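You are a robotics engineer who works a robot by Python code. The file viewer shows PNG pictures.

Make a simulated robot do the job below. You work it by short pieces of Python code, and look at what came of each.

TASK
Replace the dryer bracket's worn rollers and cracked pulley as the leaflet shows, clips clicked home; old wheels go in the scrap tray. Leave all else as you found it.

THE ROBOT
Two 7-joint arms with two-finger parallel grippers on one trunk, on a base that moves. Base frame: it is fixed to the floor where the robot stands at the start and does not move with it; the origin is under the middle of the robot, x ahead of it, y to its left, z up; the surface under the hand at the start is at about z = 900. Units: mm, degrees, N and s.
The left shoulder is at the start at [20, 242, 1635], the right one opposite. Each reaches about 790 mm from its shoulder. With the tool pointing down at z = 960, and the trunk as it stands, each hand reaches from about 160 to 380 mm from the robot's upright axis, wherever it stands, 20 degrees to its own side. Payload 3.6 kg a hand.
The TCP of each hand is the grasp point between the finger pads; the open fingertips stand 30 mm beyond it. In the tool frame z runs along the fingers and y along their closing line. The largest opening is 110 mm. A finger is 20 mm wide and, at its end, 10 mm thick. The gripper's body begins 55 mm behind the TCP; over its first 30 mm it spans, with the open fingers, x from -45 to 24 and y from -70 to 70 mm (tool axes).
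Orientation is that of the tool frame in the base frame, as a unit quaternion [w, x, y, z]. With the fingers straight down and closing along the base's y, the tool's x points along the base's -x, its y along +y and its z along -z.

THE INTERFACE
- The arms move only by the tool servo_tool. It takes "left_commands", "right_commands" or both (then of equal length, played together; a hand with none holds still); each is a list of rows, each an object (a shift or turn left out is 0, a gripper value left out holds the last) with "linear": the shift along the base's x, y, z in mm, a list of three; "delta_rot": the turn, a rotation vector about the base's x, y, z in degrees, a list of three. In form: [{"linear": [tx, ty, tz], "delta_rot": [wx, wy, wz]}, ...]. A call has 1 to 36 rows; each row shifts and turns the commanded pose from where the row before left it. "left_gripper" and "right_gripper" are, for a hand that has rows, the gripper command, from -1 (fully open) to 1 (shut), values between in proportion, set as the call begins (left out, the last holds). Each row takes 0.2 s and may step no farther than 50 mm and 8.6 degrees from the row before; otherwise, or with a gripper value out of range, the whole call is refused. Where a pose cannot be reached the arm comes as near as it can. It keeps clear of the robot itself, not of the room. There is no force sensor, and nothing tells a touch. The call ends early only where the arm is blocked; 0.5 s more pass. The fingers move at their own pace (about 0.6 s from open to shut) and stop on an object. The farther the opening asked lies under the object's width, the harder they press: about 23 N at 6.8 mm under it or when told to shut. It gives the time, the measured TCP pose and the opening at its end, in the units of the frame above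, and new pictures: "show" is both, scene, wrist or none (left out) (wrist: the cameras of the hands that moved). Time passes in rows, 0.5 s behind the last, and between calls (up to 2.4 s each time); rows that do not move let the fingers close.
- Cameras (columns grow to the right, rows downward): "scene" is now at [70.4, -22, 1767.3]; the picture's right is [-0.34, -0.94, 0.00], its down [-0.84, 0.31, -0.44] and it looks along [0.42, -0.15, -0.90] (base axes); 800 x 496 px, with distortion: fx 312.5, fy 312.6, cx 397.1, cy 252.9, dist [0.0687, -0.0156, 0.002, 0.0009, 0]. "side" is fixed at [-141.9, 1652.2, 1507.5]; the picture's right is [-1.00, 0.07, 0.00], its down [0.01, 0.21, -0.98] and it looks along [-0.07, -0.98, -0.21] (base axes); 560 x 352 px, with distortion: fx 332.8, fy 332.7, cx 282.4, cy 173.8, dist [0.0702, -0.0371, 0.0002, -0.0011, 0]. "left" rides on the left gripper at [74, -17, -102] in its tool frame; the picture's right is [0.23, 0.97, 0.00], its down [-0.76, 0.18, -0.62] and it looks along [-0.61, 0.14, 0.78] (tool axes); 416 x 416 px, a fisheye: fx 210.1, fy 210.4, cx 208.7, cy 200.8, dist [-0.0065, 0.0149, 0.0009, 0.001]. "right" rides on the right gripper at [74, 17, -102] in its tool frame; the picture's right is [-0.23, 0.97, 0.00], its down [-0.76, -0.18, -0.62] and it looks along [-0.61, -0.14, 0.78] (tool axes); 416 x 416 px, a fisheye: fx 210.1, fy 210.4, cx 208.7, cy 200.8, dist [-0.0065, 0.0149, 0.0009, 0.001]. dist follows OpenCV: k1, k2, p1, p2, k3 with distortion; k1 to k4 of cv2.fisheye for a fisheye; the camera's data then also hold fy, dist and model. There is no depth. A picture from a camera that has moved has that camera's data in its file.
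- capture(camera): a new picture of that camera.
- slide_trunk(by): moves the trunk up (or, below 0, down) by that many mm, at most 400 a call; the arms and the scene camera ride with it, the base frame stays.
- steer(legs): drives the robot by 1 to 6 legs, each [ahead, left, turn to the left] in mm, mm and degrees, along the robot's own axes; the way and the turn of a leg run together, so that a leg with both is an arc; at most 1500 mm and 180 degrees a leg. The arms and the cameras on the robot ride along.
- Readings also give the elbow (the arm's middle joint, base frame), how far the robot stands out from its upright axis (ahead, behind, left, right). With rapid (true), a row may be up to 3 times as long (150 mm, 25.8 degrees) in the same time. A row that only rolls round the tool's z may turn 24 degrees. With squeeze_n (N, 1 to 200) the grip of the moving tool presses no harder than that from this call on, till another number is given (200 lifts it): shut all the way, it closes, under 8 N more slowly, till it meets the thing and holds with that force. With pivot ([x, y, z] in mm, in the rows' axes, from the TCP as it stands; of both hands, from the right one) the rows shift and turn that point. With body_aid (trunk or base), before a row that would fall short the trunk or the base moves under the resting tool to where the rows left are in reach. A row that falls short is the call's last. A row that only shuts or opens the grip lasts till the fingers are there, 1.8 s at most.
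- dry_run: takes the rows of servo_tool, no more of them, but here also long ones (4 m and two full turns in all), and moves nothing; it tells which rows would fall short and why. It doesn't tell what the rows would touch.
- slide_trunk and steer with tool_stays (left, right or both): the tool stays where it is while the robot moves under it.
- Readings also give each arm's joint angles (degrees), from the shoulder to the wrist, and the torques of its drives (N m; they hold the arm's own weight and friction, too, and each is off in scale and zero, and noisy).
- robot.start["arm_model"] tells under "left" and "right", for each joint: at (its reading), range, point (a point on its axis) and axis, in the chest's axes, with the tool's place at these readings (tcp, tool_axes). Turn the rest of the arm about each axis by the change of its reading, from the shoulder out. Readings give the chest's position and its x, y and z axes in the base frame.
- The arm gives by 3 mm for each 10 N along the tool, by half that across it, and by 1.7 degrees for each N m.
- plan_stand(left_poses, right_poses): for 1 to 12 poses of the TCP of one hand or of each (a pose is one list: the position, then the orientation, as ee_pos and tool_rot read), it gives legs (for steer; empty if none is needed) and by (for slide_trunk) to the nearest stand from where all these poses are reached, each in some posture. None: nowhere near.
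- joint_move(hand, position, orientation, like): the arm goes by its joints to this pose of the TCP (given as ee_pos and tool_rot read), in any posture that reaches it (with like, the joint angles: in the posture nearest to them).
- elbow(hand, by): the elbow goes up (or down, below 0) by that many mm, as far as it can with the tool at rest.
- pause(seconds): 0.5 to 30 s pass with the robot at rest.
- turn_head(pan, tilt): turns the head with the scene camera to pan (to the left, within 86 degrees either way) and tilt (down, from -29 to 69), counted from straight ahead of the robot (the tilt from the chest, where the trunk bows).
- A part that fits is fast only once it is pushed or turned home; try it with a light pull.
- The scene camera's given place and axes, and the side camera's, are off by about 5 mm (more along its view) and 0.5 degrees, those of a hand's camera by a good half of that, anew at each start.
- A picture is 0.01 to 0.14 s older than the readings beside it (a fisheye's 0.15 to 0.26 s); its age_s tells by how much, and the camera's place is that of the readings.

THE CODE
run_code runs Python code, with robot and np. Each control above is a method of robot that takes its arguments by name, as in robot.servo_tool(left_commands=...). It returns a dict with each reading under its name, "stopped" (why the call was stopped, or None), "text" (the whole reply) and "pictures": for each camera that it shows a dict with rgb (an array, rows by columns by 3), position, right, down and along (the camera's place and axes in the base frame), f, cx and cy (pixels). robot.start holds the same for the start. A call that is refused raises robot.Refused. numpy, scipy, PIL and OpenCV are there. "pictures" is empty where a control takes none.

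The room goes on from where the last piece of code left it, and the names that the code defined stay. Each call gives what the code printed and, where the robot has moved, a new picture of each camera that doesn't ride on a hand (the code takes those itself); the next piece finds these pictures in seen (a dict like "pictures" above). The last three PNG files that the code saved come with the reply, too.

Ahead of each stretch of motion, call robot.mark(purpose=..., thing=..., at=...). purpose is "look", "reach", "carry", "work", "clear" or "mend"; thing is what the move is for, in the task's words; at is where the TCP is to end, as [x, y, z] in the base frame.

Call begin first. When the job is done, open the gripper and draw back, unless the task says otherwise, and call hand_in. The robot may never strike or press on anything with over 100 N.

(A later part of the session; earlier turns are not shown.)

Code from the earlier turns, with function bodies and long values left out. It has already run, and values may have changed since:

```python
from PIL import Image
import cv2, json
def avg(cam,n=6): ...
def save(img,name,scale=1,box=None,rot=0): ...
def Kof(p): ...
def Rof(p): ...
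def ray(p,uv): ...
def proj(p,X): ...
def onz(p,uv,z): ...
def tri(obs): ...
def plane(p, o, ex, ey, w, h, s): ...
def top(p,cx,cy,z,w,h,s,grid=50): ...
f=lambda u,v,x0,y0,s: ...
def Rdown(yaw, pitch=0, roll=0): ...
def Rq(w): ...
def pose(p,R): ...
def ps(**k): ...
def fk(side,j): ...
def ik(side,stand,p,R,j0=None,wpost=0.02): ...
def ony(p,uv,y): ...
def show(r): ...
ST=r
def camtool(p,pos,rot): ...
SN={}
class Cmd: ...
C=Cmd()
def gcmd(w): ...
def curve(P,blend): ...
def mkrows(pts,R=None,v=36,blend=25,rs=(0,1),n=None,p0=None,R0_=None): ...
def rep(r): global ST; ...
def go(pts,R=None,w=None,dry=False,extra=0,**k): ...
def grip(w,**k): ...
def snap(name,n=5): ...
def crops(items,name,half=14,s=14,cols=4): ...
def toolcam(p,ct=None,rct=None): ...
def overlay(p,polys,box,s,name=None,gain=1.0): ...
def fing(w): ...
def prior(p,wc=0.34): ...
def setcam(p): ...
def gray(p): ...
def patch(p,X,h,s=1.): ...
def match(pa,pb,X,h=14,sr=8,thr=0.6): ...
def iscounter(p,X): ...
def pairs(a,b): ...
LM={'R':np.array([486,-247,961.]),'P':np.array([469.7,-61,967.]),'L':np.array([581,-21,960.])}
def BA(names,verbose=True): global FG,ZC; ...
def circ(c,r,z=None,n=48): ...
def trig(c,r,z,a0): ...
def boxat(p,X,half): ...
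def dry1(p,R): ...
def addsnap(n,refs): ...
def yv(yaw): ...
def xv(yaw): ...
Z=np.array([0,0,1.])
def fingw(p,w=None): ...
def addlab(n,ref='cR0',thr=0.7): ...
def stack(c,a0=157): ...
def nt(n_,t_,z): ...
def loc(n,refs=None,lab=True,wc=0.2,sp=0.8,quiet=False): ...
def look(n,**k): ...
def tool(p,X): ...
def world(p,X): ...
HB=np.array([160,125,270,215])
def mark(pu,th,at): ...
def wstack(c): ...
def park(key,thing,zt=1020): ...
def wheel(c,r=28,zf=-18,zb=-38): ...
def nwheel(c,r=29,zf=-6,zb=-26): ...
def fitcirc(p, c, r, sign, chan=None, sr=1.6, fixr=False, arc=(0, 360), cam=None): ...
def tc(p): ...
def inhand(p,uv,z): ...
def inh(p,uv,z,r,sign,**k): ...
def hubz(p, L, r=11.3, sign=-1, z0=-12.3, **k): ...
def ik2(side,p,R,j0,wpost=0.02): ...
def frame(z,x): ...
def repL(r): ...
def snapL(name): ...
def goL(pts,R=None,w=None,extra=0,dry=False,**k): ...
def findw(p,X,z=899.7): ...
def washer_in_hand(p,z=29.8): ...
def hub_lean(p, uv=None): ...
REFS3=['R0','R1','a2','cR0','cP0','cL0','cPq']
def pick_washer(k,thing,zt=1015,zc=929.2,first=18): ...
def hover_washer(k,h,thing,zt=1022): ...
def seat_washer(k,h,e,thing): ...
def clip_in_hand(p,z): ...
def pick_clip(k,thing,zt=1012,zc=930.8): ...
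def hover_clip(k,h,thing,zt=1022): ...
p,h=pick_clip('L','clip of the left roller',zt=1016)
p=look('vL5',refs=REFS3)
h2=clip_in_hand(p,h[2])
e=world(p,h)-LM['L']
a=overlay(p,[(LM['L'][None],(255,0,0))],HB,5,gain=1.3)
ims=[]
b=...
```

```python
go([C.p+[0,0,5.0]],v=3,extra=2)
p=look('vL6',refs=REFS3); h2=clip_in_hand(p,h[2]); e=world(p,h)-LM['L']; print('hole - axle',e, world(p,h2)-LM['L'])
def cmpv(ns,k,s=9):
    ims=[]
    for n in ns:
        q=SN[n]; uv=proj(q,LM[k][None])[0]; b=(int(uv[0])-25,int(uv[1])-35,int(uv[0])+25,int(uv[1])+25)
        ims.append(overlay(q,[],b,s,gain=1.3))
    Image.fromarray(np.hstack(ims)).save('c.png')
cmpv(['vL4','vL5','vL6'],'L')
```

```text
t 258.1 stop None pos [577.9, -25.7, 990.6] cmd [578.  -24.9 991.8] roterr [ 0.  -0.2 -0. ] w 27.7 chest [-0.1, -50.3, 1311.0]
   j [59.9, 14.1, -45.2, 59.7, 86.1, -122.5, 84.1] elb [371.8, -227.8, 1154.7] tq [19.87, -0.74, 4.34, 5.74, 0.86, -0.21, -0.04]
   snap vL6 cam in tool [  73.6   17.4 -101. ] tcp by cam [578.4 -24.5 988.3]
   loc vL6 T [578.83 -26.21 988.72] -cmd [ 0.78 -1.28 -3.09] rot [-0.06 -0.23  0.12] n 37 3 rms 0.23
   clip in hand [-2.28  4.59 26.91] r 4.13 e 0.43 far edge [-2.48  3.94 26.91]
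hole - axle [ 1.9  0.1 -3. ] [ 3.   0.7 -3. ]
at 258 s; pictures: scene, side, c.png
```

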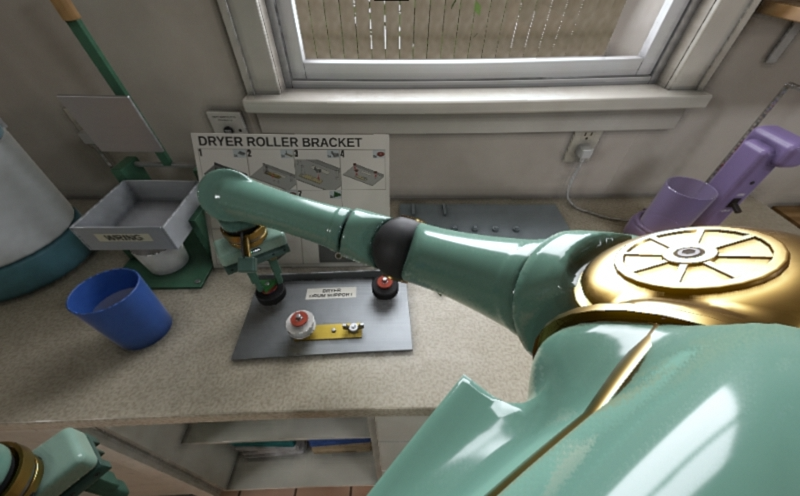

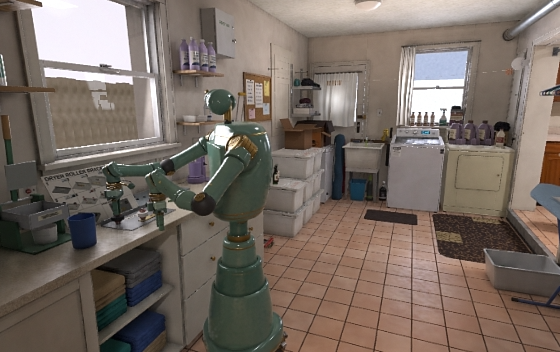

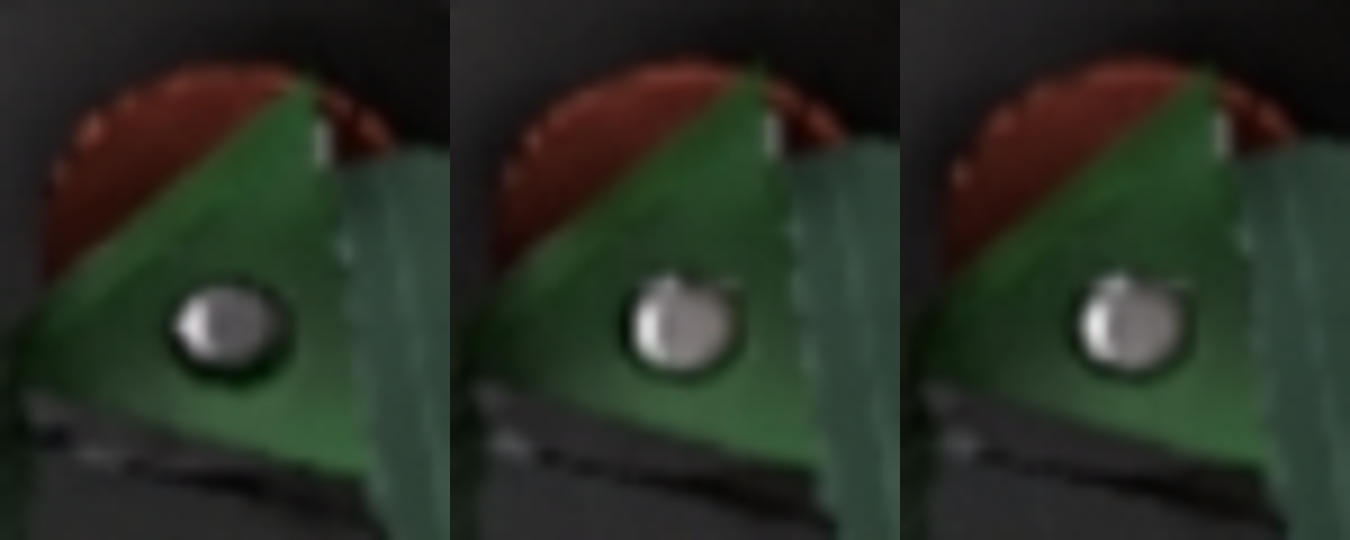

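```python
go([C.p+[0,0,2.0]],v=3,extra=2)
p=look('vL7',refs=REFS3)
cmpv(['vL4','vL6','vL7'],'L')
```

```text
t 258.8 stop None pos [576.6, -26.3, 994.0] cmd [578.  -24.9 993.8] roterr [-0.1 -0.   0.1] w 27.7 chest [-0.6, -50.3, 1311.1]
   j [60.1, 14.2, -45.1, 60.1, 86.8, -123.3, 84.8] elb [373.1, -233.6, 1157.8] tq [19.35, -0.51, 3.88, 5.6, 0.55, -0.15, -0.03]
   snap vL7 cam in tool [  73.1   16.8 -103.1] tcp by cam [577.8 -25.7 993.8]
   loc vL7 T [577.79 -26.02 992.31] -cmd [-0.26 -1.09 -1.5 ] rot [ 0.07 -0.21  0.07] n 55 3 rms 0.27
at 259 s; pictures: scene, side, c.png
```

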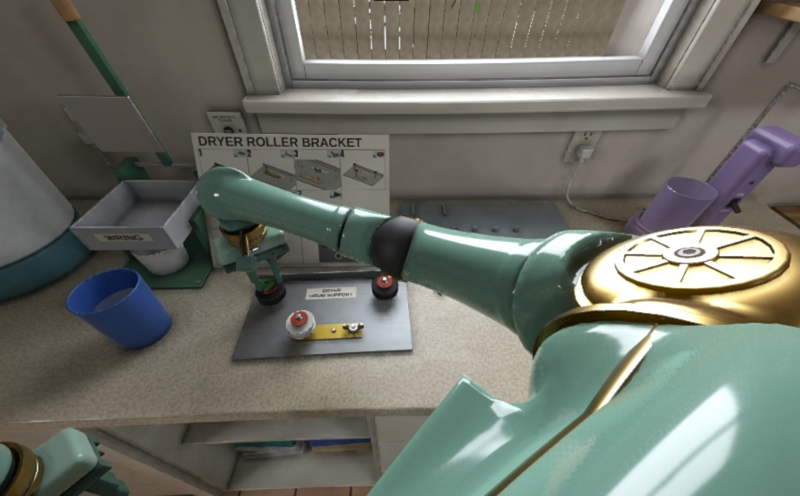

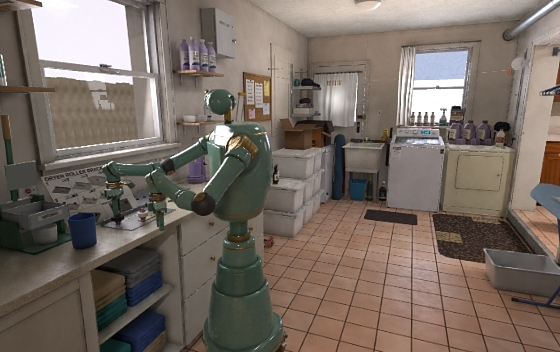

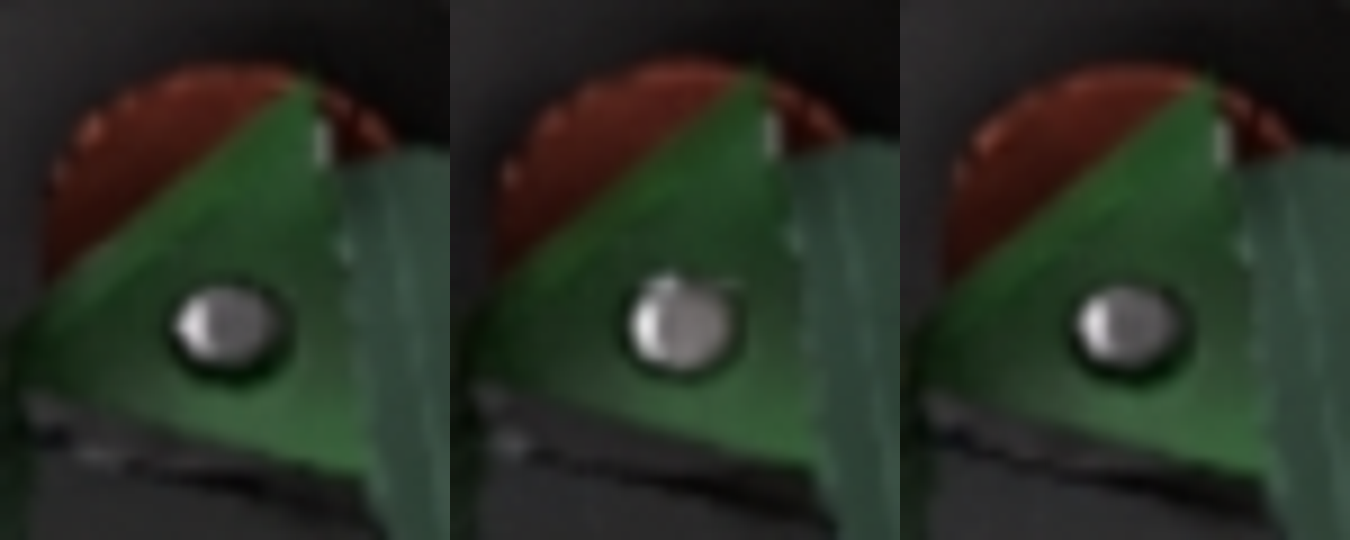

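```python
am=robot.start['arm_model']['right']
print(am if len(str(am))<2500 else str(am)[:2500])
print([k for k in ST.keys()])
for n in SN:
    q=SN[n]
    if 'T' in q and q['T'] is not None:
        print(n, 'cmd',q['cmd'],'pos-cmd',q['tcp']-q['cmd'],'T-cmd',q['T']-q['cmd'], q['st']['right_joint torques'])
```

```text
{'at': [5.21, 2.6, -10.91, 91.84, 43.88, -118.97, 51.37], 'range': [[-66.0, 170.0], [-23.0, 147.0], [-147.0, 147.0], [2.0, 144.0], [-164.0, 164.0], [-164.0, 164.0], [-172.0, 172.0]], 'point': [[19.5, -173.6, 0.3], [19.5, -241.7, 0.3], [28.1, -245.9, -92.8], [76.5, -250.3, -307.8], [169.9, -233.9, -326.3], [360.9, -196.6, -304.2], [360.9, -196.6, -359.2]], 'axis': [[0.0, -1.0, 0.0], [-0.9958, 0.0, -0.0911], [0.091, -0.0454, -0.9948], [0.1845, -0.9809, 0.0617], [0.9752, 0.1905, 0.1128], [0.6764, -0.5405, -0.5003], [-0.0002, 0.0001, -1.0]], 'slides': [False, False, False, False, False, False, False], 'tcp': [360.9, -196.6, -494.2], 'tool_axes': [[-1.0, -0.0001, 0.0002], [-0.0001, 1.0, 0.0001], [-0.0002, 0.0001, -1.0]]}
['stopped', 'text', 'time_s', 'left_ee_pos', 'left_tool_rot', 'left_gripper_width', 'left_joint angles', 'left_joint torques', 'left_elbow', 'right_ee_pos', 'right_tool_rot', 'right_gripper_width', 'right_joint angles', 'right_joint torques', 'right_elbow', "right joints allow a turn about the tool's z of", 'trunk travel left (down, up)', 'robot x, y, heading', 'stands out', 'chest position', 'chest axes', 'head pan, tilt', 'pictures']
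a0 cmd [ 482. -248. 1045.] pos-cmd [-0.4 -0.1  0.3] T-cmd [-0.8 -0.  -0. ] [12.24, 4.58, 1.19, 5.76, -0.18, -0.13, 0.05]
a1 cmd [ 482. -248. 1045.] pos-cmd [0.1 0.4 0.7] T-cmd [0.  0.2 0.6] [11.7, 4.52, 0.71, 6.05, -0.15, 0.02, -0.04]
Traceback (most recent call last):
  File "code91", line 7, in <module>
    print(n, 'cmd',q['cmd'],'pos-cmd',q['tcp']-q['cmd'],'T-cmd',q['T']-q['cmd'], q['st']['right_joint torques'])
                                                                                 ~^^^^^^
KeyError: 'st'
at 259 s; pictures: none, as the robot has not moved
```

```python
from scipy.spatial.transform import Rotation as Rot
def jac(st):
    q=np.array(st['right_joint angles']); P=np.array(am['point']); A=np.array(am['axis']); t=np.array(am['tcp'],float)
    P=P.copy(); A=A.copy()
    for i in range(7):
        R=Rot.from_rotvec(A[i]/np.linalg.norm(A[i])*np.radians(q[i]-am['at'][i]))
        for j in range(i+1,7):
            P[j]=P[i]+R.apply(P[j]-P[i]); A[j]=R.apply(A[j])
        t=P[i]+R.apply(t-P[i])
    ax=np.array(st['chest axes']); cp=np.array(st['chest position'])
    J=np.array([np.cross(A[i],t-P[i])@ax for i in range(7)])/1000
    return J, cp+t@ax
J,t=jac(SN['vL5']['st']); print(t); 
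with np.printoptions(precision=3): print(J)
for n in SN:
    q=SN[n]
    if 'T' in q and q['T'] is not None and 'st' in q:
        print(n.ljust(4), 'cmd',q['cmd'],'pos-cmd',q['tcp']-q['cmd'],'T-cmd',q['T']-q['cmd'], q['st']['right_joint torques'][:5])
```

```text
0.4  927.6] pos-cmd [-0.6  0.3  2.2] T-cmd [ 0.7 -0.8  1.9] [5.45, 10.16, 3.78, 2.69, 0.13]
wRq  cmd [ 389.4 -340.4  930. ] pos-cmd [-0.9 -1.2  0.6] T-cmd [-0.3 -0.6 -0.6] [5.89, 11.39, 4.94, 2.35, -0.01]
cP0  cmd [ 469.9  -64.1 1013.1] pos-cmd [-1.7 -0.8 -0.4] T-cmd [-0.5 -1.3  0.7] [15.3, 2.25, 5.76, 4.23, -0.15]
cP1  cmd [470.4 -63.2 993.1] pos-cmd [-0.8  0.1  0.2] T-cmd [-0.1 -0.8 -0.5] [15.68, 1.69, 5.02, 4.67, 0.24]
cP2  cmd [ 470.4  -63.2 1015.1] pos-cmd [-0.9 -0.1  0.5] T-cmd [ 0.2  0.3 -2.4] [16.09, 1.8, 5.56, 3.77, 0.01]
cPq  cmd [ 424.4 -433.   930. ] pos-cmd [ 0.4  0.2 -0.1] T-cmd [ 0.3  0.3 -0.2] [6.88, 13.23, 5.25, 0.52, -0.2]
wP0  cmd [ 469.9  -59.4 1010.4] pos-cmd [-0.7 -0.4 -0.8] T-cmd [-0.8  0.1 -2.3] [15.34, 1.11, 5.67, 4.09, -0.13]
wP1  cmd [469.9 -59.8 988.4] pos-cmd [ 0.6 -0.  -1. ] T-cmd [ 1.1  1.  -1.3] [15.85, 0.24, 4.69, 4.97, 0.28]
wPq  cmd [ 360.6 -404.2  930. ] pos-cmd [ 0.8 -0.4  0.2] T-cmd [ 0.4 -0.5 -0.5] [5.42, 12.67, 3.89, 1.46, -0.01]
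cL0  cmd [ 576.2  -27.4 1009.2] pos-cmd [-0.9  0.5 -0.3] T-cmd [-0.7  1.2 -0.3] [18.78, 0.83, 4.15, 4.89, -0.15]
cL1  cmd [578.5 -26.9 988.5] pos-cmd [-1.   1.4  0.3] T-cmd [-0.3  0.7 -1.6] [19.09, -0.22, 3.89, 5.37, 0.22]
cLq  cmd [ 395.6 -496.8  930. ] pos-cmd [-0.7 -0.6 -1.3] T-cmd [-0.6 -0.1 -0.6] [2.65, 11.01, 5.67, 4.05, -0.11]
wL0  cmd [ 578.1  -22.7 1005.8] pos-cmd [-0.9  0.5 -0.4] T-cmd [-0.4 -0.1 -1.7] [19.21, 0.56, 4.09, 5.15, -0.09]
wL1  cmd [577.9 -22.7 983.8] pos-cmd [-2.8 -0.3  0.1] T-cmd [-2.1  0.1 -1.4] [18.47, 1.7, 3.84, 4.22, -0.43]
wLp  cmd [515.   20.  938.3] pos-cmd [-1.   0.8  0.2] T-cmd [-0.7  0.2 -0.7] [18.17, -1.51, 4.02, 5.08, -0.07]
wLq  cmd [515.   20.  938.3] pos-cmd [-1.5  0.7  0.4] T-cmd [-0.5  0.6 -0.2] [17.88, -0.45, 3.82, 5.24, -0.07]
oL0  cmd [577.5 -22.4 986. ] pos-cmd [-2.2  1.4  1.8] T-cmd [-0.7  0.2  2.9] [19.33, 0.53, 3.83, 5.34, -0.09]
oL1  cmd [578.3 -22.4 961. ] pos-cmd [-1.6  0.1 -1.1] T-cmd [-0.4  0.3 -1.3] [19.41, 1.35, 3.99, 4.86, -0.41]
tr0  cmd [ 134.1 -675.  1030. ] pos-cmd [-2.2  0.3  1.4] T-cmd [-1.6 -0.5  0.3] [-6.8, 9.27, 3.73, -1.89, -0.14]
tr1  cmd [  43.1 -818.2  941. ] pos-cmd [-1.7  0.6  1.2] T-cmd [-1.   0.6  0.5] [-10.12, -1.5, 3.58, -1.59, -0.2]
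nB0  cmd [ 507.1 -602.6  974.5] pos-cmd [-0.5 -0.3  0.4] T-cmd [-1.  -0.7  0.5] [7.61, 12.44, 5.08, -0.49, -0.16]
nB1  cmd [ 506.2 -600.2  944.5] pos-cmd [-1.3  0.5  0.1] T-cmd [-0.4 -0.  -0.4] [7.81, 13.1, 4.87, -0.85, -0.04]
nB2  cmd [ 576.4  -21.8 1012. ] pos-cmd [-1.9  0.   0.5] T-cmd [-1.6  0.2 -0. ] [19.74, 1.0, 5.68, 2.15, 0.0]
nB3  cmd [577.8 -21.6 997. ] pos-cmd [-0.1 -0.6  0.5] T-cmd [-0.3 -0.3 -0.1] [20.28, 0.68, 5.45, 2.81, -0.12]
nB4  cmd [577.2 -21.3 959.3] pos-cmd [-0.6 -0.1  1.7] T-cmd [ 0.  -0.5  1.8] [18.6, 0.28, 4.6, 3.05, 0.34]
nB5  cmd [577.2 -21.3 959.3] pos-cmd [-2.7 -2.4  1.4] T-cmd [-1.4 -1.1 -0.7] [20.1, 0.47, 5.15, 2.32, 0.03]
oP0  cmd [469.7 -60.2 986.8] pos-cmd [1.5 0.1 0.3] T-cmd [ 1.   0.3 -0.1] [16.19, 1.11, 6.31, 2.35, -0.14]
oP1  cmd [469.2 -60.3 964.8] pos-cmd [-1.1  0.5  0.7] T-cmd [-0.1  0.3 -0.4] [15.45, 2.88, 5.53, 2.27, -0.14]
nP0  cmd [ 595.5 -469.   974.5] pos-cmd [-2.3  0.   0.3] T-cmd [-1.5 -0.5 -0.1] [12.55, 7.41, 5.11, 0.61, -0.15]
nP1  cmd [ 597.3 -467.8  943. ] pos-cmd [-1.2 -0.7  1. ] T-cmd [-0.6 -0.3  0.2] [12.62, 7.88, 5.09, 0.08, -0.08]
nP2  cmd [ 466.9  -58.4 1016. ] pos-cmd [-0.7  0.1  1.6] T-cmd [-0.9 -0.8 -0.2] [16.5, 0.29, 6.9, 1.56, -0.11]
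nP3  cmd [ 469.  -59. 1000.] pos-cmd [-1.  -1.3  0.7] T-cmd [-0.2 -1.8  0.9] [16.5, 0.81, 6.56, 2.23, -0.17]
nP4  cmd [468.8 -58.2 959.5] pos-cmd [-0.6 -0.5  3.1] T-cmd [-0.6 -1.3  2.1] [13.36, 0.35, 5.0, 2.51, 0.53]
oR0  cmd [ 485.4 -243.3  981.5] pos-cmd [-2.   0.3  1.4] T-cmd [-1.8  0.2  0.8] [12.05, 4.47, 6.55, 1.64, -0.05]
oR1  cmd [ 486.4 -243.4  959.5] pos-cmd [-2.  -0.7  1.8] T-cmd [-1.  -0.3 -0.2] [11.74, 5.26, 5.51, 1.29, -0.22]
nA0  cmd [ 603.  -600.8  975.2] pos-cmd [-1.   0.6  1.1] T-cmd [-0.6 -0.2  0.9] [9.39, 12.32, 4.85, 0.24, -0.21]
m0   cmd [  74.1 -742.3  972. ] pos-cmd [-2.6 -1.   0.3] T-cmd [-1.8 -1.2 -0.1] [-9.78, 4.46, 4.64, -1.53, -0.13]
m2   cmd [  94.4 -751.9 1001.3] pos-cmd [-1.8 -1.2  0.4] T-cmd [-1.  -0.7  0. ] [-8.38, 4.78, 4.6, -2.49, -0.17]
m3   cmd [ 308.7 -507.   935. ] pos-cmd [-1.6  1.   5.9] T-cmd [ 0.2 -0.1  4.6] [-0.05, 8.22, 1.3, 1.3, 0.21]
m4   cmd [ 321.9 -477.8  935. ] pos-cmd [-3.3 -1.9  5.3] T-cmd [-3.  -3.7  4.6] [2.23, 6.33, 2.81, 1.51, 0.21]
m5   cmd [ 341.9 -486.9  990. ] pos-cmd [-0.8  0.4  1.7] T-cmd [-1.6  0.2  1. ] [2.32, 10.47, 4.62, 0.29, -0.12]
h0   cmd [ 455.   -29.5 1100. ] pos-cmd [-0.3 -0.8  0.7] T-cmd [-0.  -3.  -1.3] [12.39, 5.58, 5.8, 5.29, 0.75]
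k0   cmd [391.1 -21.3 952. ] pos-cmd [-0.5  2.4 -0.5] T-cmd [ 0.4  1.3 -0.1] [13.39, -0.05, 4.84, 5.11, -0.14]
k2   cmd [ 483.9 -243.3 1002.7] pos-cmd [-1.8 -1.3  1.3] T-cmd [-1.3 -0.9  0.8] [11.67, 8.15, 5.49, 4.07, -0.01]
k3   cmd [ 484.8 -242.5  989.7] pos-cmd [-0.8 -2.   0. ] T-cmd [-1.3 -0.3  0. ] [12.55, 7.97, 5.5, 3.55, 0.03]
k4   cmd [ 485.1 -242.9  949.5] pos-cmd [-1.4 -1.1  0.4] T-cmd [-1.4 -1.   0.7] [12.01, 7.52, 5.1, 4.28, -0.09]
k5   cmd [ 485.1 -242.9  949.5] pos-cmd [-1.5 -0.3  0.8] T-cmd [-1.2 -1.8 -0.5] [11.97, 8.17, 5.43, 4.45, 0.0]
nA1  cmd [ 605.6 -600.4  971.2] pos-cmd [-0.5  1.3  1.6] T-cmd [-0.3  0.6  1. ] [9.63, 15.68, 4.32, 4.48, -0.18]
nA2  cmd [ 605.6 -600.6  943.2] pos-cmd [-1.3 -0.4  0.4] T-cmd [-0.7 -0.6  0.1] [9.52, 14.47, 3.91, 4.46, 0.01]
nA3  cmd [ 479.7 -241.  1008.6] pos-cmd [-0.   1.2  0.6] T-cmd [-0.6  1.5 -0.8] [10.69, 7.02, 5.26, 4.14, -0.41]
nA4  cmd [ 480.1 -242.1  994.6] pos-cmd [-1.4  0.2 -0.7] T-cmd [-1.7  1.2 -0.3] [10.69, 7.02, 5.41, 3.98, -0.37]
nA5  cmd [ 481.  -242.2  954.1] pos-cmd [-1.2  1.7  4.1] T-cmd [-1.7  1.4  3. ] [7.58, 6.79, 3.32, 2.68, 0.0]
uR0  cmd [ 390.  -340.8  947.2] pos-cmd [ 0.5  1.1 -0.2] T-cmd [ 0.5  2.2 -0.2] [5.28, 9.99, 5.42, 4.01, -0.12]
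uR2  cmd [ 485.4 -243.1 1001.7] pos-cmd [-3.7 -0.4  1.3] T-cmd [-3.6  0.3 -0.2] [11.42, 8.41, 5.86, 4.1, -0.01]
uR3  cmd [ 487.7 -243.5  990.2] pos-cmd [-2.7 -0.6  0. ] T-cmd [-2.   0.1 -0.3] [11.89, 7.33, 5.58, 3.56, -0.16]
uR4  cmd [ 486.7 -243.3  984.5] pos-cmd [-1.4  0.4  0.5] T-cmd [-1.5  0.2 -0.5] [11.55, 7.4, 5.74, 3.94, -0.01]
uP0  cmd [ 359.7 -405.2  947.4] pos-cmd [-2.1  1.6 -0.4] T-cmd [-2.   1.3 -0.6] [3.25, 8.71, 5.37, 3.97, -0.13]
uP2  cmd [ 471.   -60.  1007.1] pos-cmd [-2.3  1.6 -0.1] T-cmd [-1.8  0.4 -0. ] [16.28, 1.6, 5.13, 4.22, -0.03]
uP3  cmd [471.6 -60.3 995.6] pos-cmd [-0.1 -0.   2.2] T-cmd [-1.   0.3  0.1] [15.96, 1.93, 5.16, 4.42, 0.02]
uP4  cmd [471.1 -60.3 989.5] pos-cmd [-2.1  0.5 -0.3] T-cmd [-1.3  0.3  0.4] [15.53, 0.91, 5.24, 4.51, -0.05]
uL0  cmd [517.1  20.5 955. ] pos-cmd [-1.2  2.4  1.2] T-cmd [-1.   1.3 -0.7] [17.51, -0.34, 3.94, 5.59, -0.15]
uL2  cmd [ 577.6  -21.9 1002.2] pos-cmd [-2.  -0.5 -0.5] T-cmd [-2.5 -0.2 -0.9] [19.98, -0.11, 3.94, 5.18, -0.16]
uL3  cmd [578.6 -21.7 990.7] pos-cmd [-0.9  0.2  0.6] T-cmd [-0.3 -0.5  1.1] [18.92, 0.3, 3.62, 5.41, -0.12]
uL4  cmd [576.9 -21.4 983.6] pos-cmd [-1.2  1.7 -0.6] T-cmd [-0.9  0.6 -0.8] [19.38, 0.13, 3.76, 5.23, -0.09]
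vL0  cmd [ 397.2 -496.7  948.8] pos-cmd [-1.   0.3  1. ] T-cmd [-0.  -0.3  3.6] [2.82, 10.74, 5.93, 4.04, -0.13]
vL1  cmd [ 397.1 -496.6  930.8] pos-cmd [-0.1  0.3  1.5] T-cmd [-0.2  0.3  0.7] [2.45, 11.08, 5.57, 4.36, -0.08]
vL2  cmd [ 578.2  -26.3 1006.2] pos-cmd [-1.2 -0.8  1. ] T-cmd [-1.  -0.9 -0.6] [18.84, 0.87, 4.28, 5.03, -0.06]
vL3  cmd [ 578.2  -25.4 1001.3] pos-cmd [-1.2 -2.2  1.7] T-cmd [-1.4 -1.3 -0.4] [20.02, -0.05, 4.09, 4.87, -0.11]
vL4  cmd [578.3 -24.9 991.8] pos-cmd [-1.  -0.8  1.5] T-cmd [-0.3 -1.1  0.2] [17.47, 0.26, 3.84, 4.97, 0.32]
vL5  cmd [578.  -24.9 986.8] pos-cmd [-0.1 -0.9  3.7] T-cmd [ 0.6 -1.3  2. ] [13.85, -2.64, 2.33, 3.9, 1.22]
vL6  cmd [578.  -24.9 991.8] pos-cmd [-0.1 -0.8 -1.2] T-cmd [ 0.8 -1.3 -3.1] [19.87, -0.74, 4.34, 5.74, 0.86]
vL7  cmd [578.  -24.9 993.8] pos-cmd [-1.4 -1.4  0.2] T-cmd [-0.3 -1.1 -1.5] [19.35, -0.51, 3.88, 5.6, 0.55]
at 259 s; pictures: none, as the robot has not moved
```

```python
J,t=jac(SN['vL5']['st']); print(t)
with np.printoptions(precision=3): print(J)
free=np.mean([SN[n]['st']['right_joint torques'] for n in ['cL0','wL0','uL2','uL3','uL4','vL2','vL3','cL2']],axis=0); print(free)
W=1/np.array([.6,.6,.3,.3,.15,.15,.1])
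for n in ['cL0','cL1','cL2','wL0','uL2','uL3','uL4','vL2','vL3','vL4','vL5','vL6','vL7']:
    d=np.array(SN[n]['st']['right_joint torques'])-free
    F=np.linalg.lstsq(J*W[:,None],d*W,rcond=None)[0]
    print(n,'force by arm',F,'res',d-J@F)
# clip shift in grip, by image alignment on the green region
def shift(a,b,box=(188,142,226,186)):
    A=SN[a]['rgb'].astype(np.float32); B=SN[b]['rgb'].astype(np.float32)
    f=lambda I:(I[...,1]-0.5*(I[...,0]+I[...,2]))/(I.sum(2)/3+15)
    A=f(A);B=f(B)
    x0,y0,x1,y1=box; M=np.array([[1,0,x0],[0,1,y0]],np.float32)
    cc,M=cv2.findTransformECC(A[y0:y1,x0:x1].copy(),B,M,cv2.MOTION_TRANSLATION,(3,100,1e-6),None,1)
    return cc,M[0,2]-x0,M[1,2]-y0
for n in ['vL2','vL3','vL4','vL5','vL6','vL7']: print(n,np.round(shift('vL4',n),2).tolist())
```

```text
[577.9 -26.1 989.8]
[[ 0.3    0.111  0.532]
 [ 0.265 -0.563 -0.035]
 [ 0.113  0.014  0.18 ]
 [-0.047  0.22   0.21 ]
 [-0.141  0.124 -0.001]
 [-0.003  0.164 -0.   ]
 [-0.    -0.    -0.   ]]
[19.3  0.3  4.   5.1 -0.1 -0.  -0. ]
cL0 force by arm [ 0.8  0.1 -0.9] res [-0.3  0.4  0.2  0.   0.   0.  -0. ]
cL1 force by arm [-1.8  0.4  0.5] res [-0.   0.2 -0.   0.   0.   0.   0. ]
cL2 force by arm [-0.4 -0.2  0.1] res [ 0.4 -0.5  0.1 -0.3  0.  -0.   0. ]
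wL0 force by arm [-0.1 -0.1  0.2] res [-0.2  0.2  0.1  0.1  0.   0.   0. ]
uL2 force by arm [0.5 0.4 0.3] res [ 0.3 -0.3 -0.2 -0.  -0.  -0.   0. ]
uL3 force by arm [-0.2  0.3 -0.4] res [-0.2  0.2 -0.3  0.4 -0.1  0.  -0. ]
uL4 force by arm [-0.6 -0.1  0.2] res [ 0.1 -0.1 -0.2  0.1 -0.1 -0.  -0. ]
vL2 force by arm [-0.2 -0.4  0.1] res [-0.4  0.4  0.3  0.   0.1  0.1  0. ]
vL3 force by arm [ 0.2 -0.   0.4] res [ 0.4 -0.4 -0.  -0.3  0.  -0.  -0. ]
vL4 force by arm [-3.1 -0.5 -0.8] res [-0.5  0.5  0.3  0.   0.1  0.1 -0. ]
vL5 force by arm [-8.   1.  -6.3] res [ 0.2 -0.5  0.4 -0.4  0.1 -0.  -0.1]
vL6 force by arm [-7.3 -1.6  5. ] res [ 0.2  0.2  0.3 -0.4  0.1  0.  -0. ]
vL7 force by arm [-5.3 -1.   2.9] res [ 0.2  0.1 -0.  -0.1  0.   0.  -0. ]
vL2 [0.97, 0.19, -0.28]
vL3 [0.97, -0.29, 0.33]
vL4 [1.0, 0.0, 0.0]
vL5 [0.98, 0.09, 0.26]
vL6 [0.98, 0.05, 0.32]
vL7 [1.0, -0.01, -0.04]
at 259 s; pictures: none, as the robot has not moved
```

```python
def force(free,st=None):
    st=st or ST; J,_=jac(st); d=np.array(st['right_joint torques'])-free
    F=np.linalg.lstsq(J*W[:,None],d*W,rcond=None)[0]; print('   force by arm',F); return F
FREE={'L':free}
mark('work','clip of the left roller',[579.2,-24.8,983])
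go([np.array([579.2,-24.8,1002.0])],v=6,extra=1)
p=look('vL8',refs=REFS3); force(FREE['L']); h2=clip_in_hand(p,h[2]); print(world(p,h2)-LM['L'])
overlay(p,[(LM['L'][None],(255,0,0)),(circ(LM['L'],4.75),(255,255,0))],HB,6,'c.png',gain=1.3);
```

```text
t 259.7 stop None pos [577.6, -24.6, 1003.0] cmd [ 579.2  -24.8 1002. ] roterr [-0.   0.1  0.1] w 27.7 chest [-0.8, -49.9, 1311.5]
   j [60.9, 14.1, -44.9, 60.2, 88.3, -125.1, 85.9] elb [369.7, -225.4, 1162.3] tq [19.78, -0.15, 3.84, 4.72, -0.09, 0.0, 0.0]
   snap vL8 cam in tool [  73.4   16.6 -102.4] tcp by cam [ 578.4  -24.2 1002. ]
   loc vL8 T [ 577.55  -25.11 1001.96] -cmd [-1.65 -0.31 -0.04] rot [ 0.08 -0.01  0.2 ] n 59 3 rms 0.26
   force by arm [ 0.4  0.3 -0.5]
   clip in hand [-1.11  3.89 26.91] r 4.96 e 0.08 far edge [-1.12  3.83 26.91]
[ 0.6  1.  10.3]
at 260 s; pictures: scene, side, c.png
```

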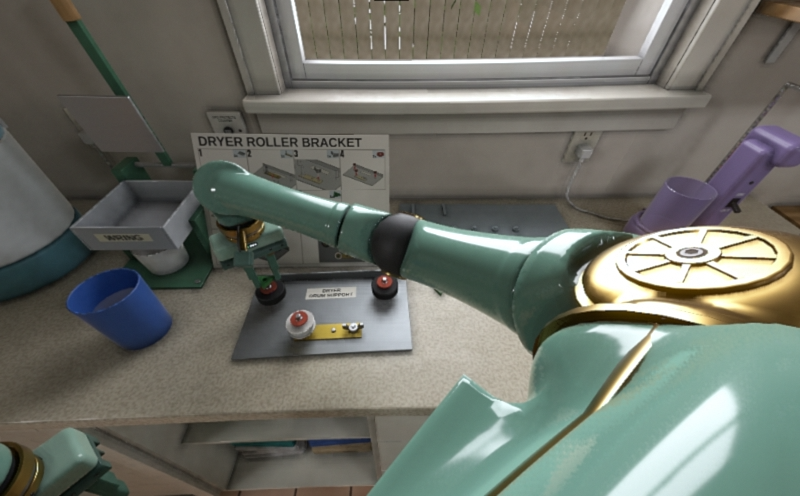

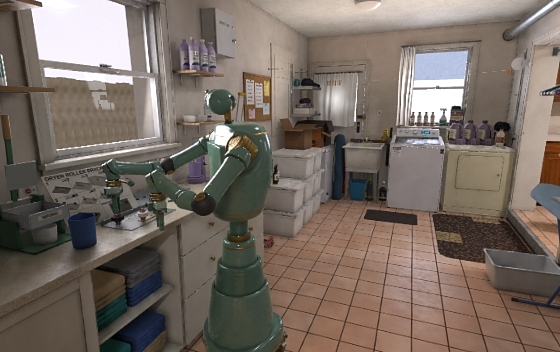

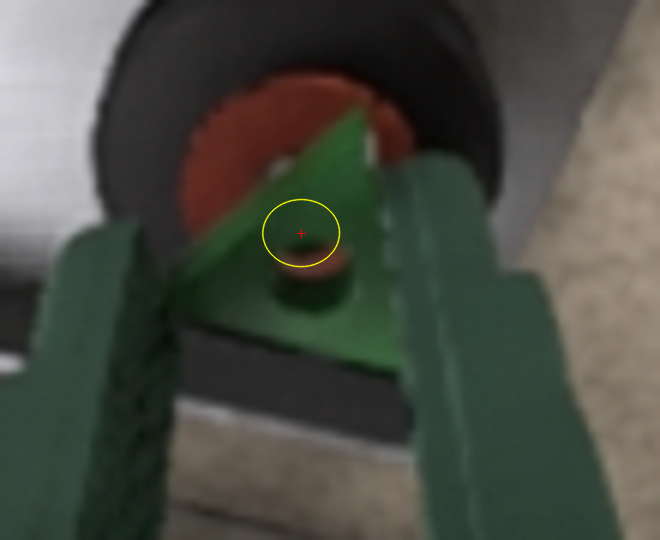

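```python
q=np.array([579.8,-25.4,0])
go([q+Z*999.5,q+Z*982.3],v=5,extra=2)
p=look('vL9',refs=REFS3); force(FREE['L']); print(np.round(shift('vL4','vL9'),2).tolist())
cmpv(['cL1','vL5','vL9'],'L')
```

```text
t 261.2 stop None pos [578.0, -26.9, 990.5] cmd [579.8 -25.4 982.3] roterr [ 0.  -0.2 -0. ] w 27.7 chest [-1.9, -51.1, 1311.7]
   j [60.1, 13.8, -45.1, 58.6, 85.5, -121.7, 83.1] elb [371.6, -229.2, 1158.6] tq [12.02, -0.68, 1.61, 2.21, 0.53, 0.36, 0.06]
   snap vL9 cam in tool [  73.5   17.  -102.6] tcp by cam [578.7 -26.1 989.8]
   loc vL9 T [578.91 -26.33 988.6 ] -cmd [-0.89 -0.93  6.3 ] rot [ 0.08 -0.24  0.22] n 40 3 rms 0.22
   force by arm [ -1.6   2.  -13.9]
[0.98, 0.04, 0.37]
at 261 s; pictures: scene, side, c.png
```

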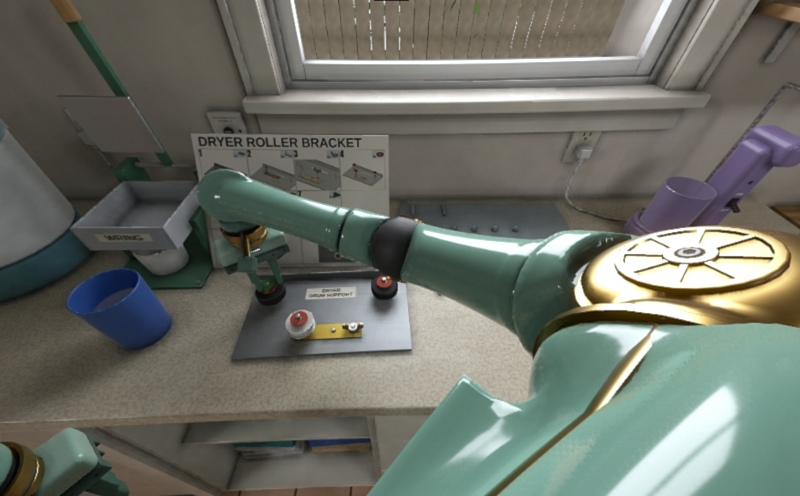

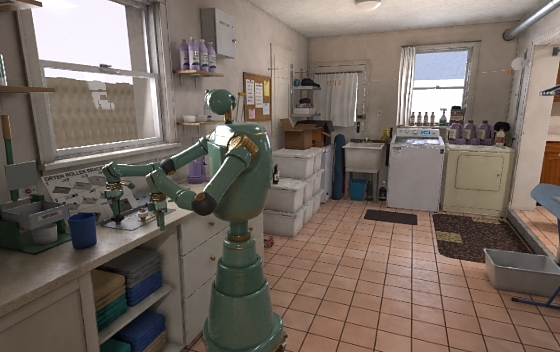

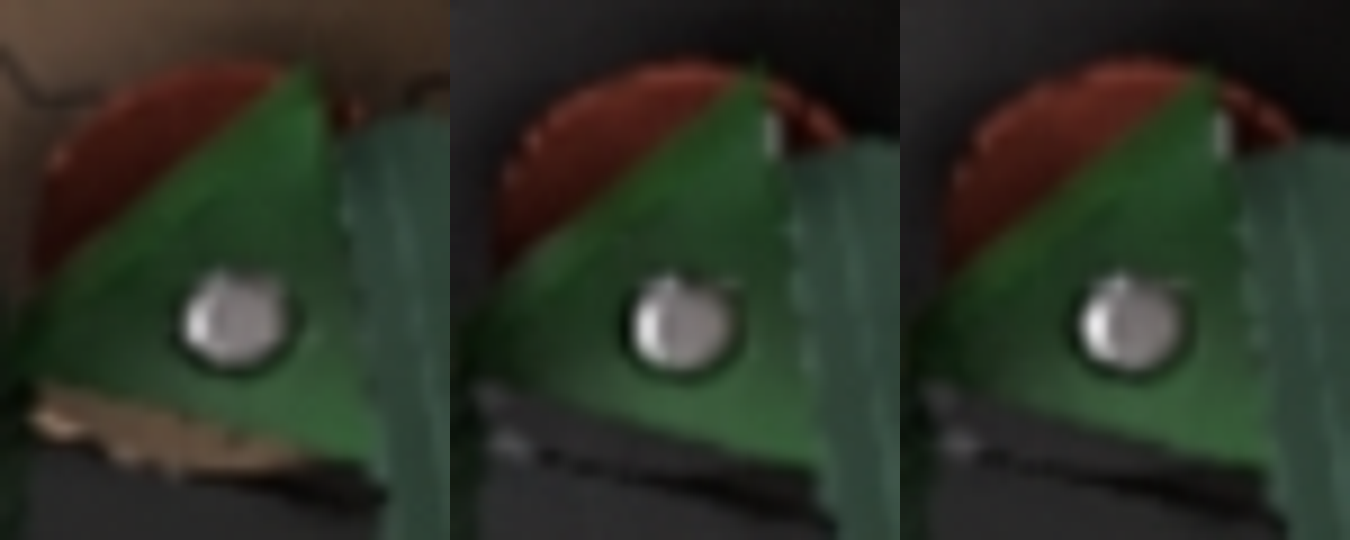

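```python
go([np.array([579.8,-25.4,991.4])],v=5,extra=2)
p=look('vL10',refs=REFS3); force(FREE['L']); print(np.round(shift('vL4','vL10'),2).tolist())
cmpv(['vL7','vL9','vL10'],'L')
```

```text
t 262.3 stop None pos [578.1, -26.8, 990.5] cmd [579.8 -25.4 991.4] roterr [-0.2 -0.   0.2] w 27.7 chest [-1.0, -49.7, 1311.1]
   j [60.1, 13.9, -45.1, 59.1, 86.0, -122.5, 83.7] elb [372.2, -230.1, 1156.9] tq [23.42, -1.5, 4.73, 6.35, 0.32, 0.13, 0.08]
   snap vL10 cam in tool [  73.7   17.2 -101.5] tcp by cam [578.6 -25.8 988.6]
   loc vL10 T [578.92 -26.25 988.72] -cmd [-0.88 -0.85 -2.68] rot [-0.09 -0.08  0.25] n 40 3 rms 0.22
   force by arm [-1.7  1.1  6.6]
[0.98, 0.17, 0.38]
at 262 s; pictures: scene, side, c.png
```

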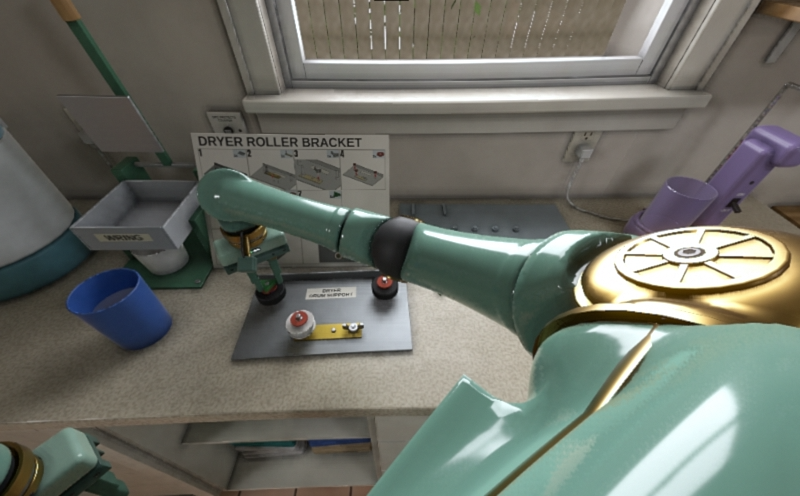

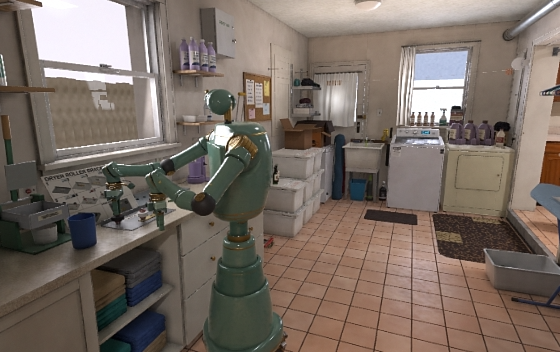

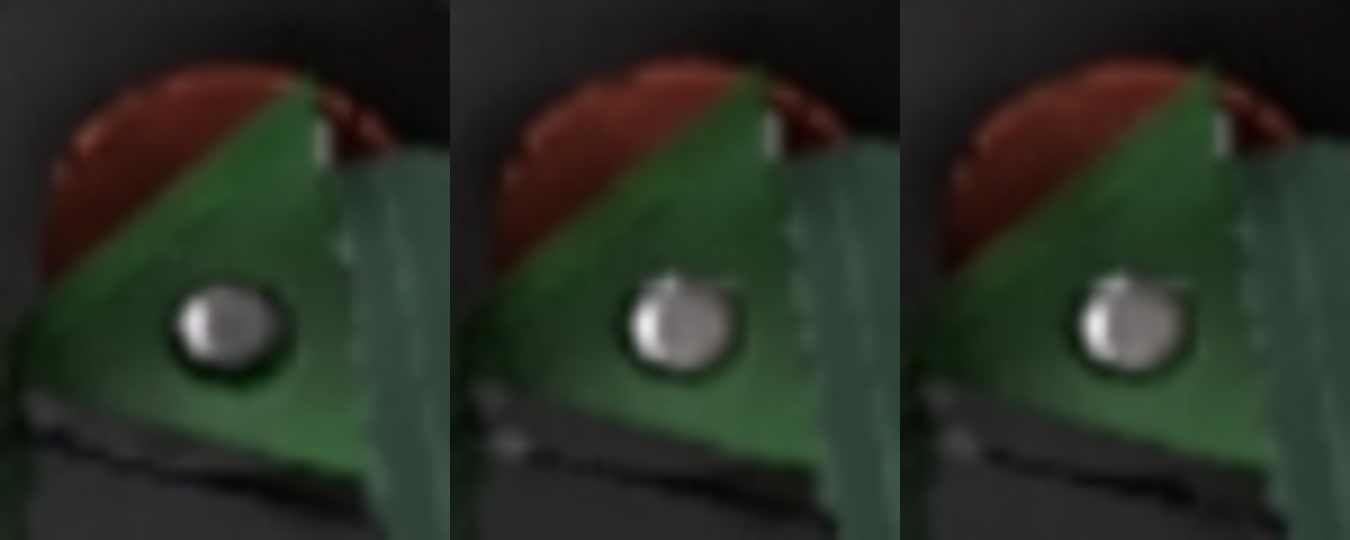

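```python
mark('clear','clip of the left roller',C.p*[1,1,0]+Z*1012)
grip(44)
snap('vL11')
p,h=pick_clip('P','clip of the pulley')
print(h,ST['right_gripper_width'])
a=overlay(SN['vL11'],[],HB,4,gain=1.3); b=overlay(SN['vP0'],[],HB,4,gain=1.0); c=overlay(SN['vP1'],[],HB,4,gain=1.0)
Image.fromarray(np.hstack([a,b,c])).save('c.png')
```

```text
t 263.0 stop None pos [579.0, -25.3, 993.8] cmd [579.8 -25.4 991.4] roterr [-0.2 -0.   0.2] w 44.4 chest [-1.4, -49.7, 1311.2]
   j [60.3, 13.8, -45.1, 59.1, 86.4, -122.9, 84.0] elb [369.4, -226.9, 1161.9] tq [19.45, 0.41, 3.93, 4.63, -0.02, -0.04, -0.06]
   snap vL11 cam in tool [  74.4   15.5 -100.8] tcp by cam [579.  -26.1 991.3]
t 266.8 stop None pos [424.5, -433.2, 949.3] cmd [ 425.6 -432.4  948.8] roterr [-0.2  0.1  0.2] w 44.4 chest [-1.4, -51.3, 1311.9]
   j [-24.2, 61.2, 17.8, 108.3, 94.8, -104.9, 54.0] elb [160.3, -545.7, 1171.0] tq [5.18, 11.01, 6.14, 3.59, -0.16, -0.03, 0.06]
   snap vP0 cam in tool [  74.7   17.5 -103.4] tcp by cam [ 424.  -432.1  949.4]
   loc vP0 T [ 424.64 -433.82  950.73] -cmd [-0.99 -1.43  1.93] rot [-0.2   0.05  0.21] n 144 0 rms 0.14
   clip [ 425.  -428.6  904.6] 4.954214928067261 0.0382365258008293
t 267.7 stop None pos [425.2, -431.9, 931.8] cmd [ 426.2 -431.3  930.8] roterr [-0.2  0.1  0.2] w 44.4 chest [-1.4, -51.3, 1311.9]
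   j [-21.9, 59.6, 14.4, 106.0, 91.8, -102.9, 52.1] elb [158.2, -541.3, 1158.9] tq [5.53, 11.37, 5.75, 3.41, -0.19, 0.01, -0.05]
t 268.2 stop None pos [425.2, -431.6, 932.0] cmd [ 426.2 -431.3  930.8] roterr [-0.2  0.1  0.2] w 27.6 chest [-1.3, -51.3, 1311.9]
   j [-21.9, 59.6, 14.4, 106.1, 91.8, -102.9, 52.2] elb [156.0, -539.4, 1161.0] tq [4.75, 11.26, 5.99, 3.86, -0.18, -0.02, 0.03]
   snap vP1 cam in tool [  72.8   15.  -102.6] tcp by cam [ 426.9 -432.7  931.3]
   loc vP1 T [ 424.71 -432.04  930.92] -cmd [-1.47 -0.69  0.12] rot [-0.18  0.03  0.2 ] n 93 0 rms 0.13
   clip in hand [-0.79  4.13 26.32] r 5.05 e 0.06 far edge [-0.76  4.15 26.32]
[-0.8  4.1 26.3] 27.6
at 268 s; pictures: scene, side, c.png
```

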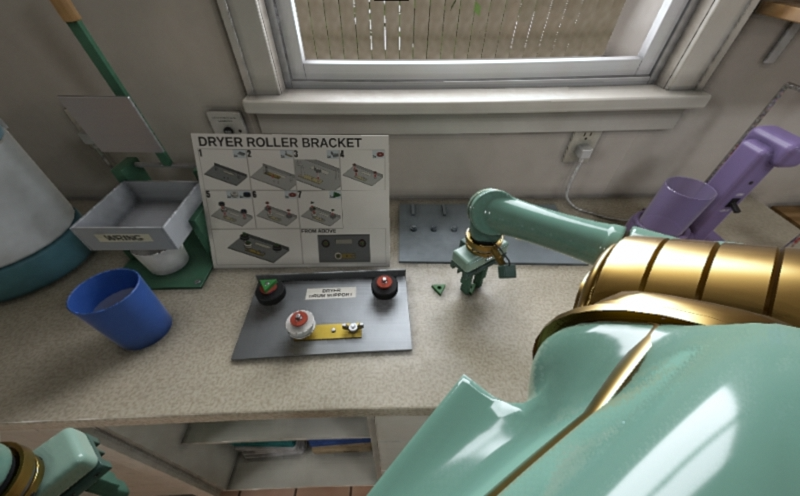

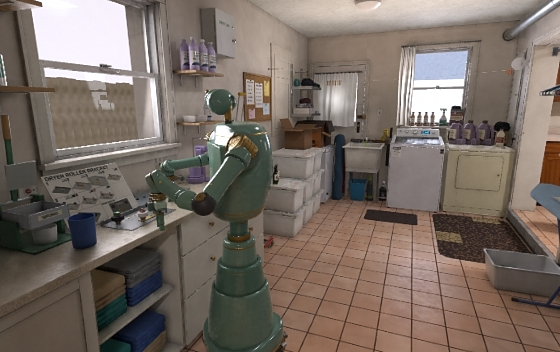

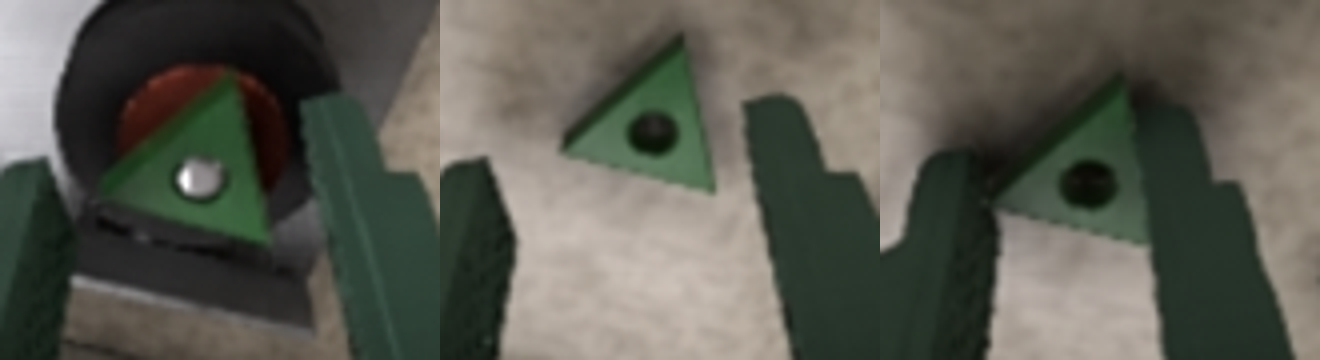

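```python
E0=np.array([1.4,0.1,-3.0])   # hole - axle landmark when seated, from the left clip
def hover2(k,h,thing,zt=1020):
    seat=LM[k]+E0-C.R.apply(h); hov=seat+Z*14+[1.3,0.3,0]; mark('carry',thing,seat)
    go([C.p*[1,1,0]+Z*zt,hov*[1,1,0]+Z*zt,hov],blend=[45,12],v=36,extra=2)
    p=look('v'+k+'2',refs=REFS3); h2=clip_in_hand(p,h[2]); e=world(p,h2)-LM[k]-E0; print('hole - seat',e,'seat T',seat); return p,e,seat
p,e,seat=hover2('P',h,'clip of the pulley')
FREE['P']=np.mean([SN[n]['st']['right_joint torques'] for n in ['uP2','uP3','uP4','vP2','cP0']],axis=0); force(FREE['P'])
overlay(p,[(LM['P'][None],(255,0,0)),(circ(LM['P'],4.75),(255,255,0))],HB,6,'c.png',gain=1.1);
```

```text
t 272.0 stop None pos [471.1, -64.5, 1006.5] cmd [ 472.1  -64.  1007. ] roterr [ 0.1 -0.3  0.1] w 27.6 chest [-1.7, -50.2, 1309.4]
   j [50.0, 29.7, -50.0, 98.4, 104.8, -135.8, 113.9] elb [351.3, -320.8, 1131.1] tq [15.54, 2.37, 5.32, 4.5, -0.02, -0.01, 0.0]
   snap vP2 cam in tool [  73.3   16.6 -103.4] tcp by cam [ 472.1  -64.  1006.6]
   loc vP2 T [ 471.4   -64.8  1006.39] -cmd [-0.7  -0.81 -0.62] rot [ 0.1  -0.29  0.12] n 112 1 rms 0.16
   clip in hand [-0.38  4.09 26.32] r 5.12 e 0.09 far edge [-0.42  4.05 26.32]
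hole - seat [ 0.3 -0.5 13.4] seat T [470.8 -64.3 993. ]
   force by arm [-0.6 -0.9  0.5]
at 272 s; pictures: scene, side, c.png
```

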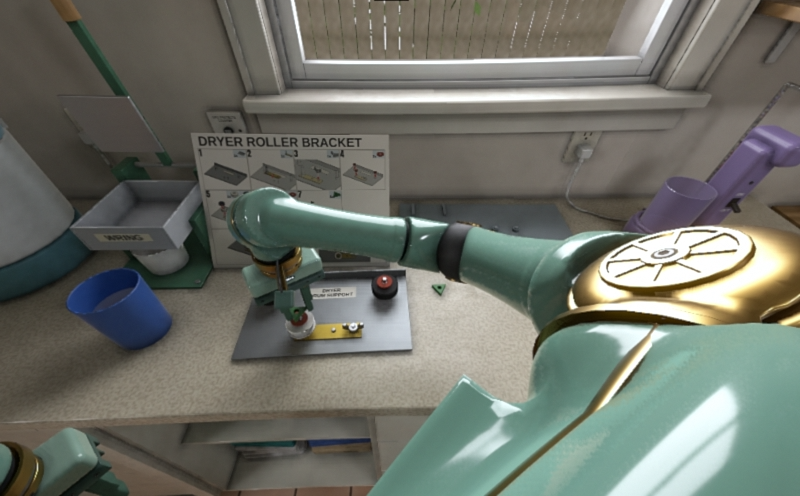

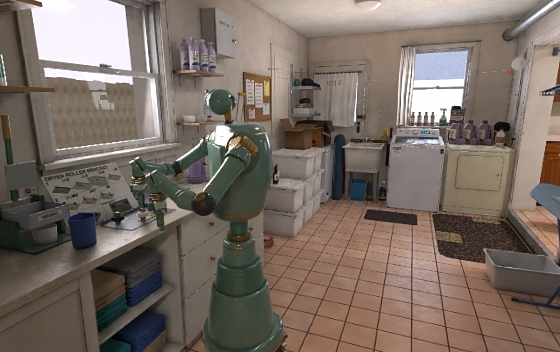

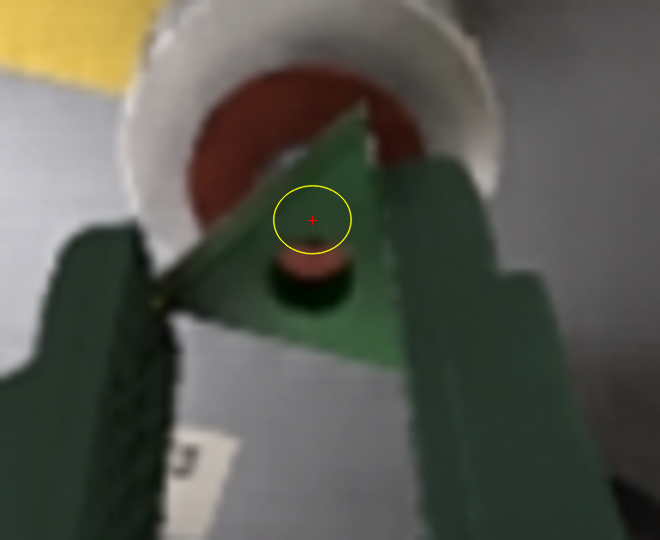

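```python
q=C.p-e*[1,1,0]; zs=C.p[2]-e[2]
mark('work','clip of the pulley',seat)
go([q+Z*-3,q*[1,1,0]+Z*(zs-6.5)],v=5,extra=2)
p=look('vP3',refs=REFS3); force(FREE['P']); print(world(p,h)-LM['P']-E0, np.round(shift('vP2','vP3'),2).tolist())
cmpv(['cP1','vP3','vL9'][:2],'P')
```

```text
t 273.5 stop None pos [470.4, -64.1, 994.5] cmd [471.8 -63.4 987.1] roterr [ 0.4 -0.6  0.1] w 27.6 chest [-3.2, -51.7, 1312.0]
   j [47.6, 28.6, -48.4, 97.2, 101.3, -134.7, 111.3] elb [344.5, -318.2, 1121.1] tq [8.54, 2.38, 1.79, 1.24, -0.34, 0.11, 0.0]
   snap vP3 cam in tool [  74.3   16.  -102.5] tcp by cam [470.4 -64.4 993.7]
   loc vP3 T [470.76 -64.42 993.9 ] -cmd [-1.   -0.99  6.78] rot [ 0.31 -0.45  0.13] n 99 1 rms 0.19
   force by arm [  2.3   1.8 -17.6]
[0.2 0.  0.9] [0.88, -0.39, 0.9]
at 274 s; pictures: scene, side, c.png
```

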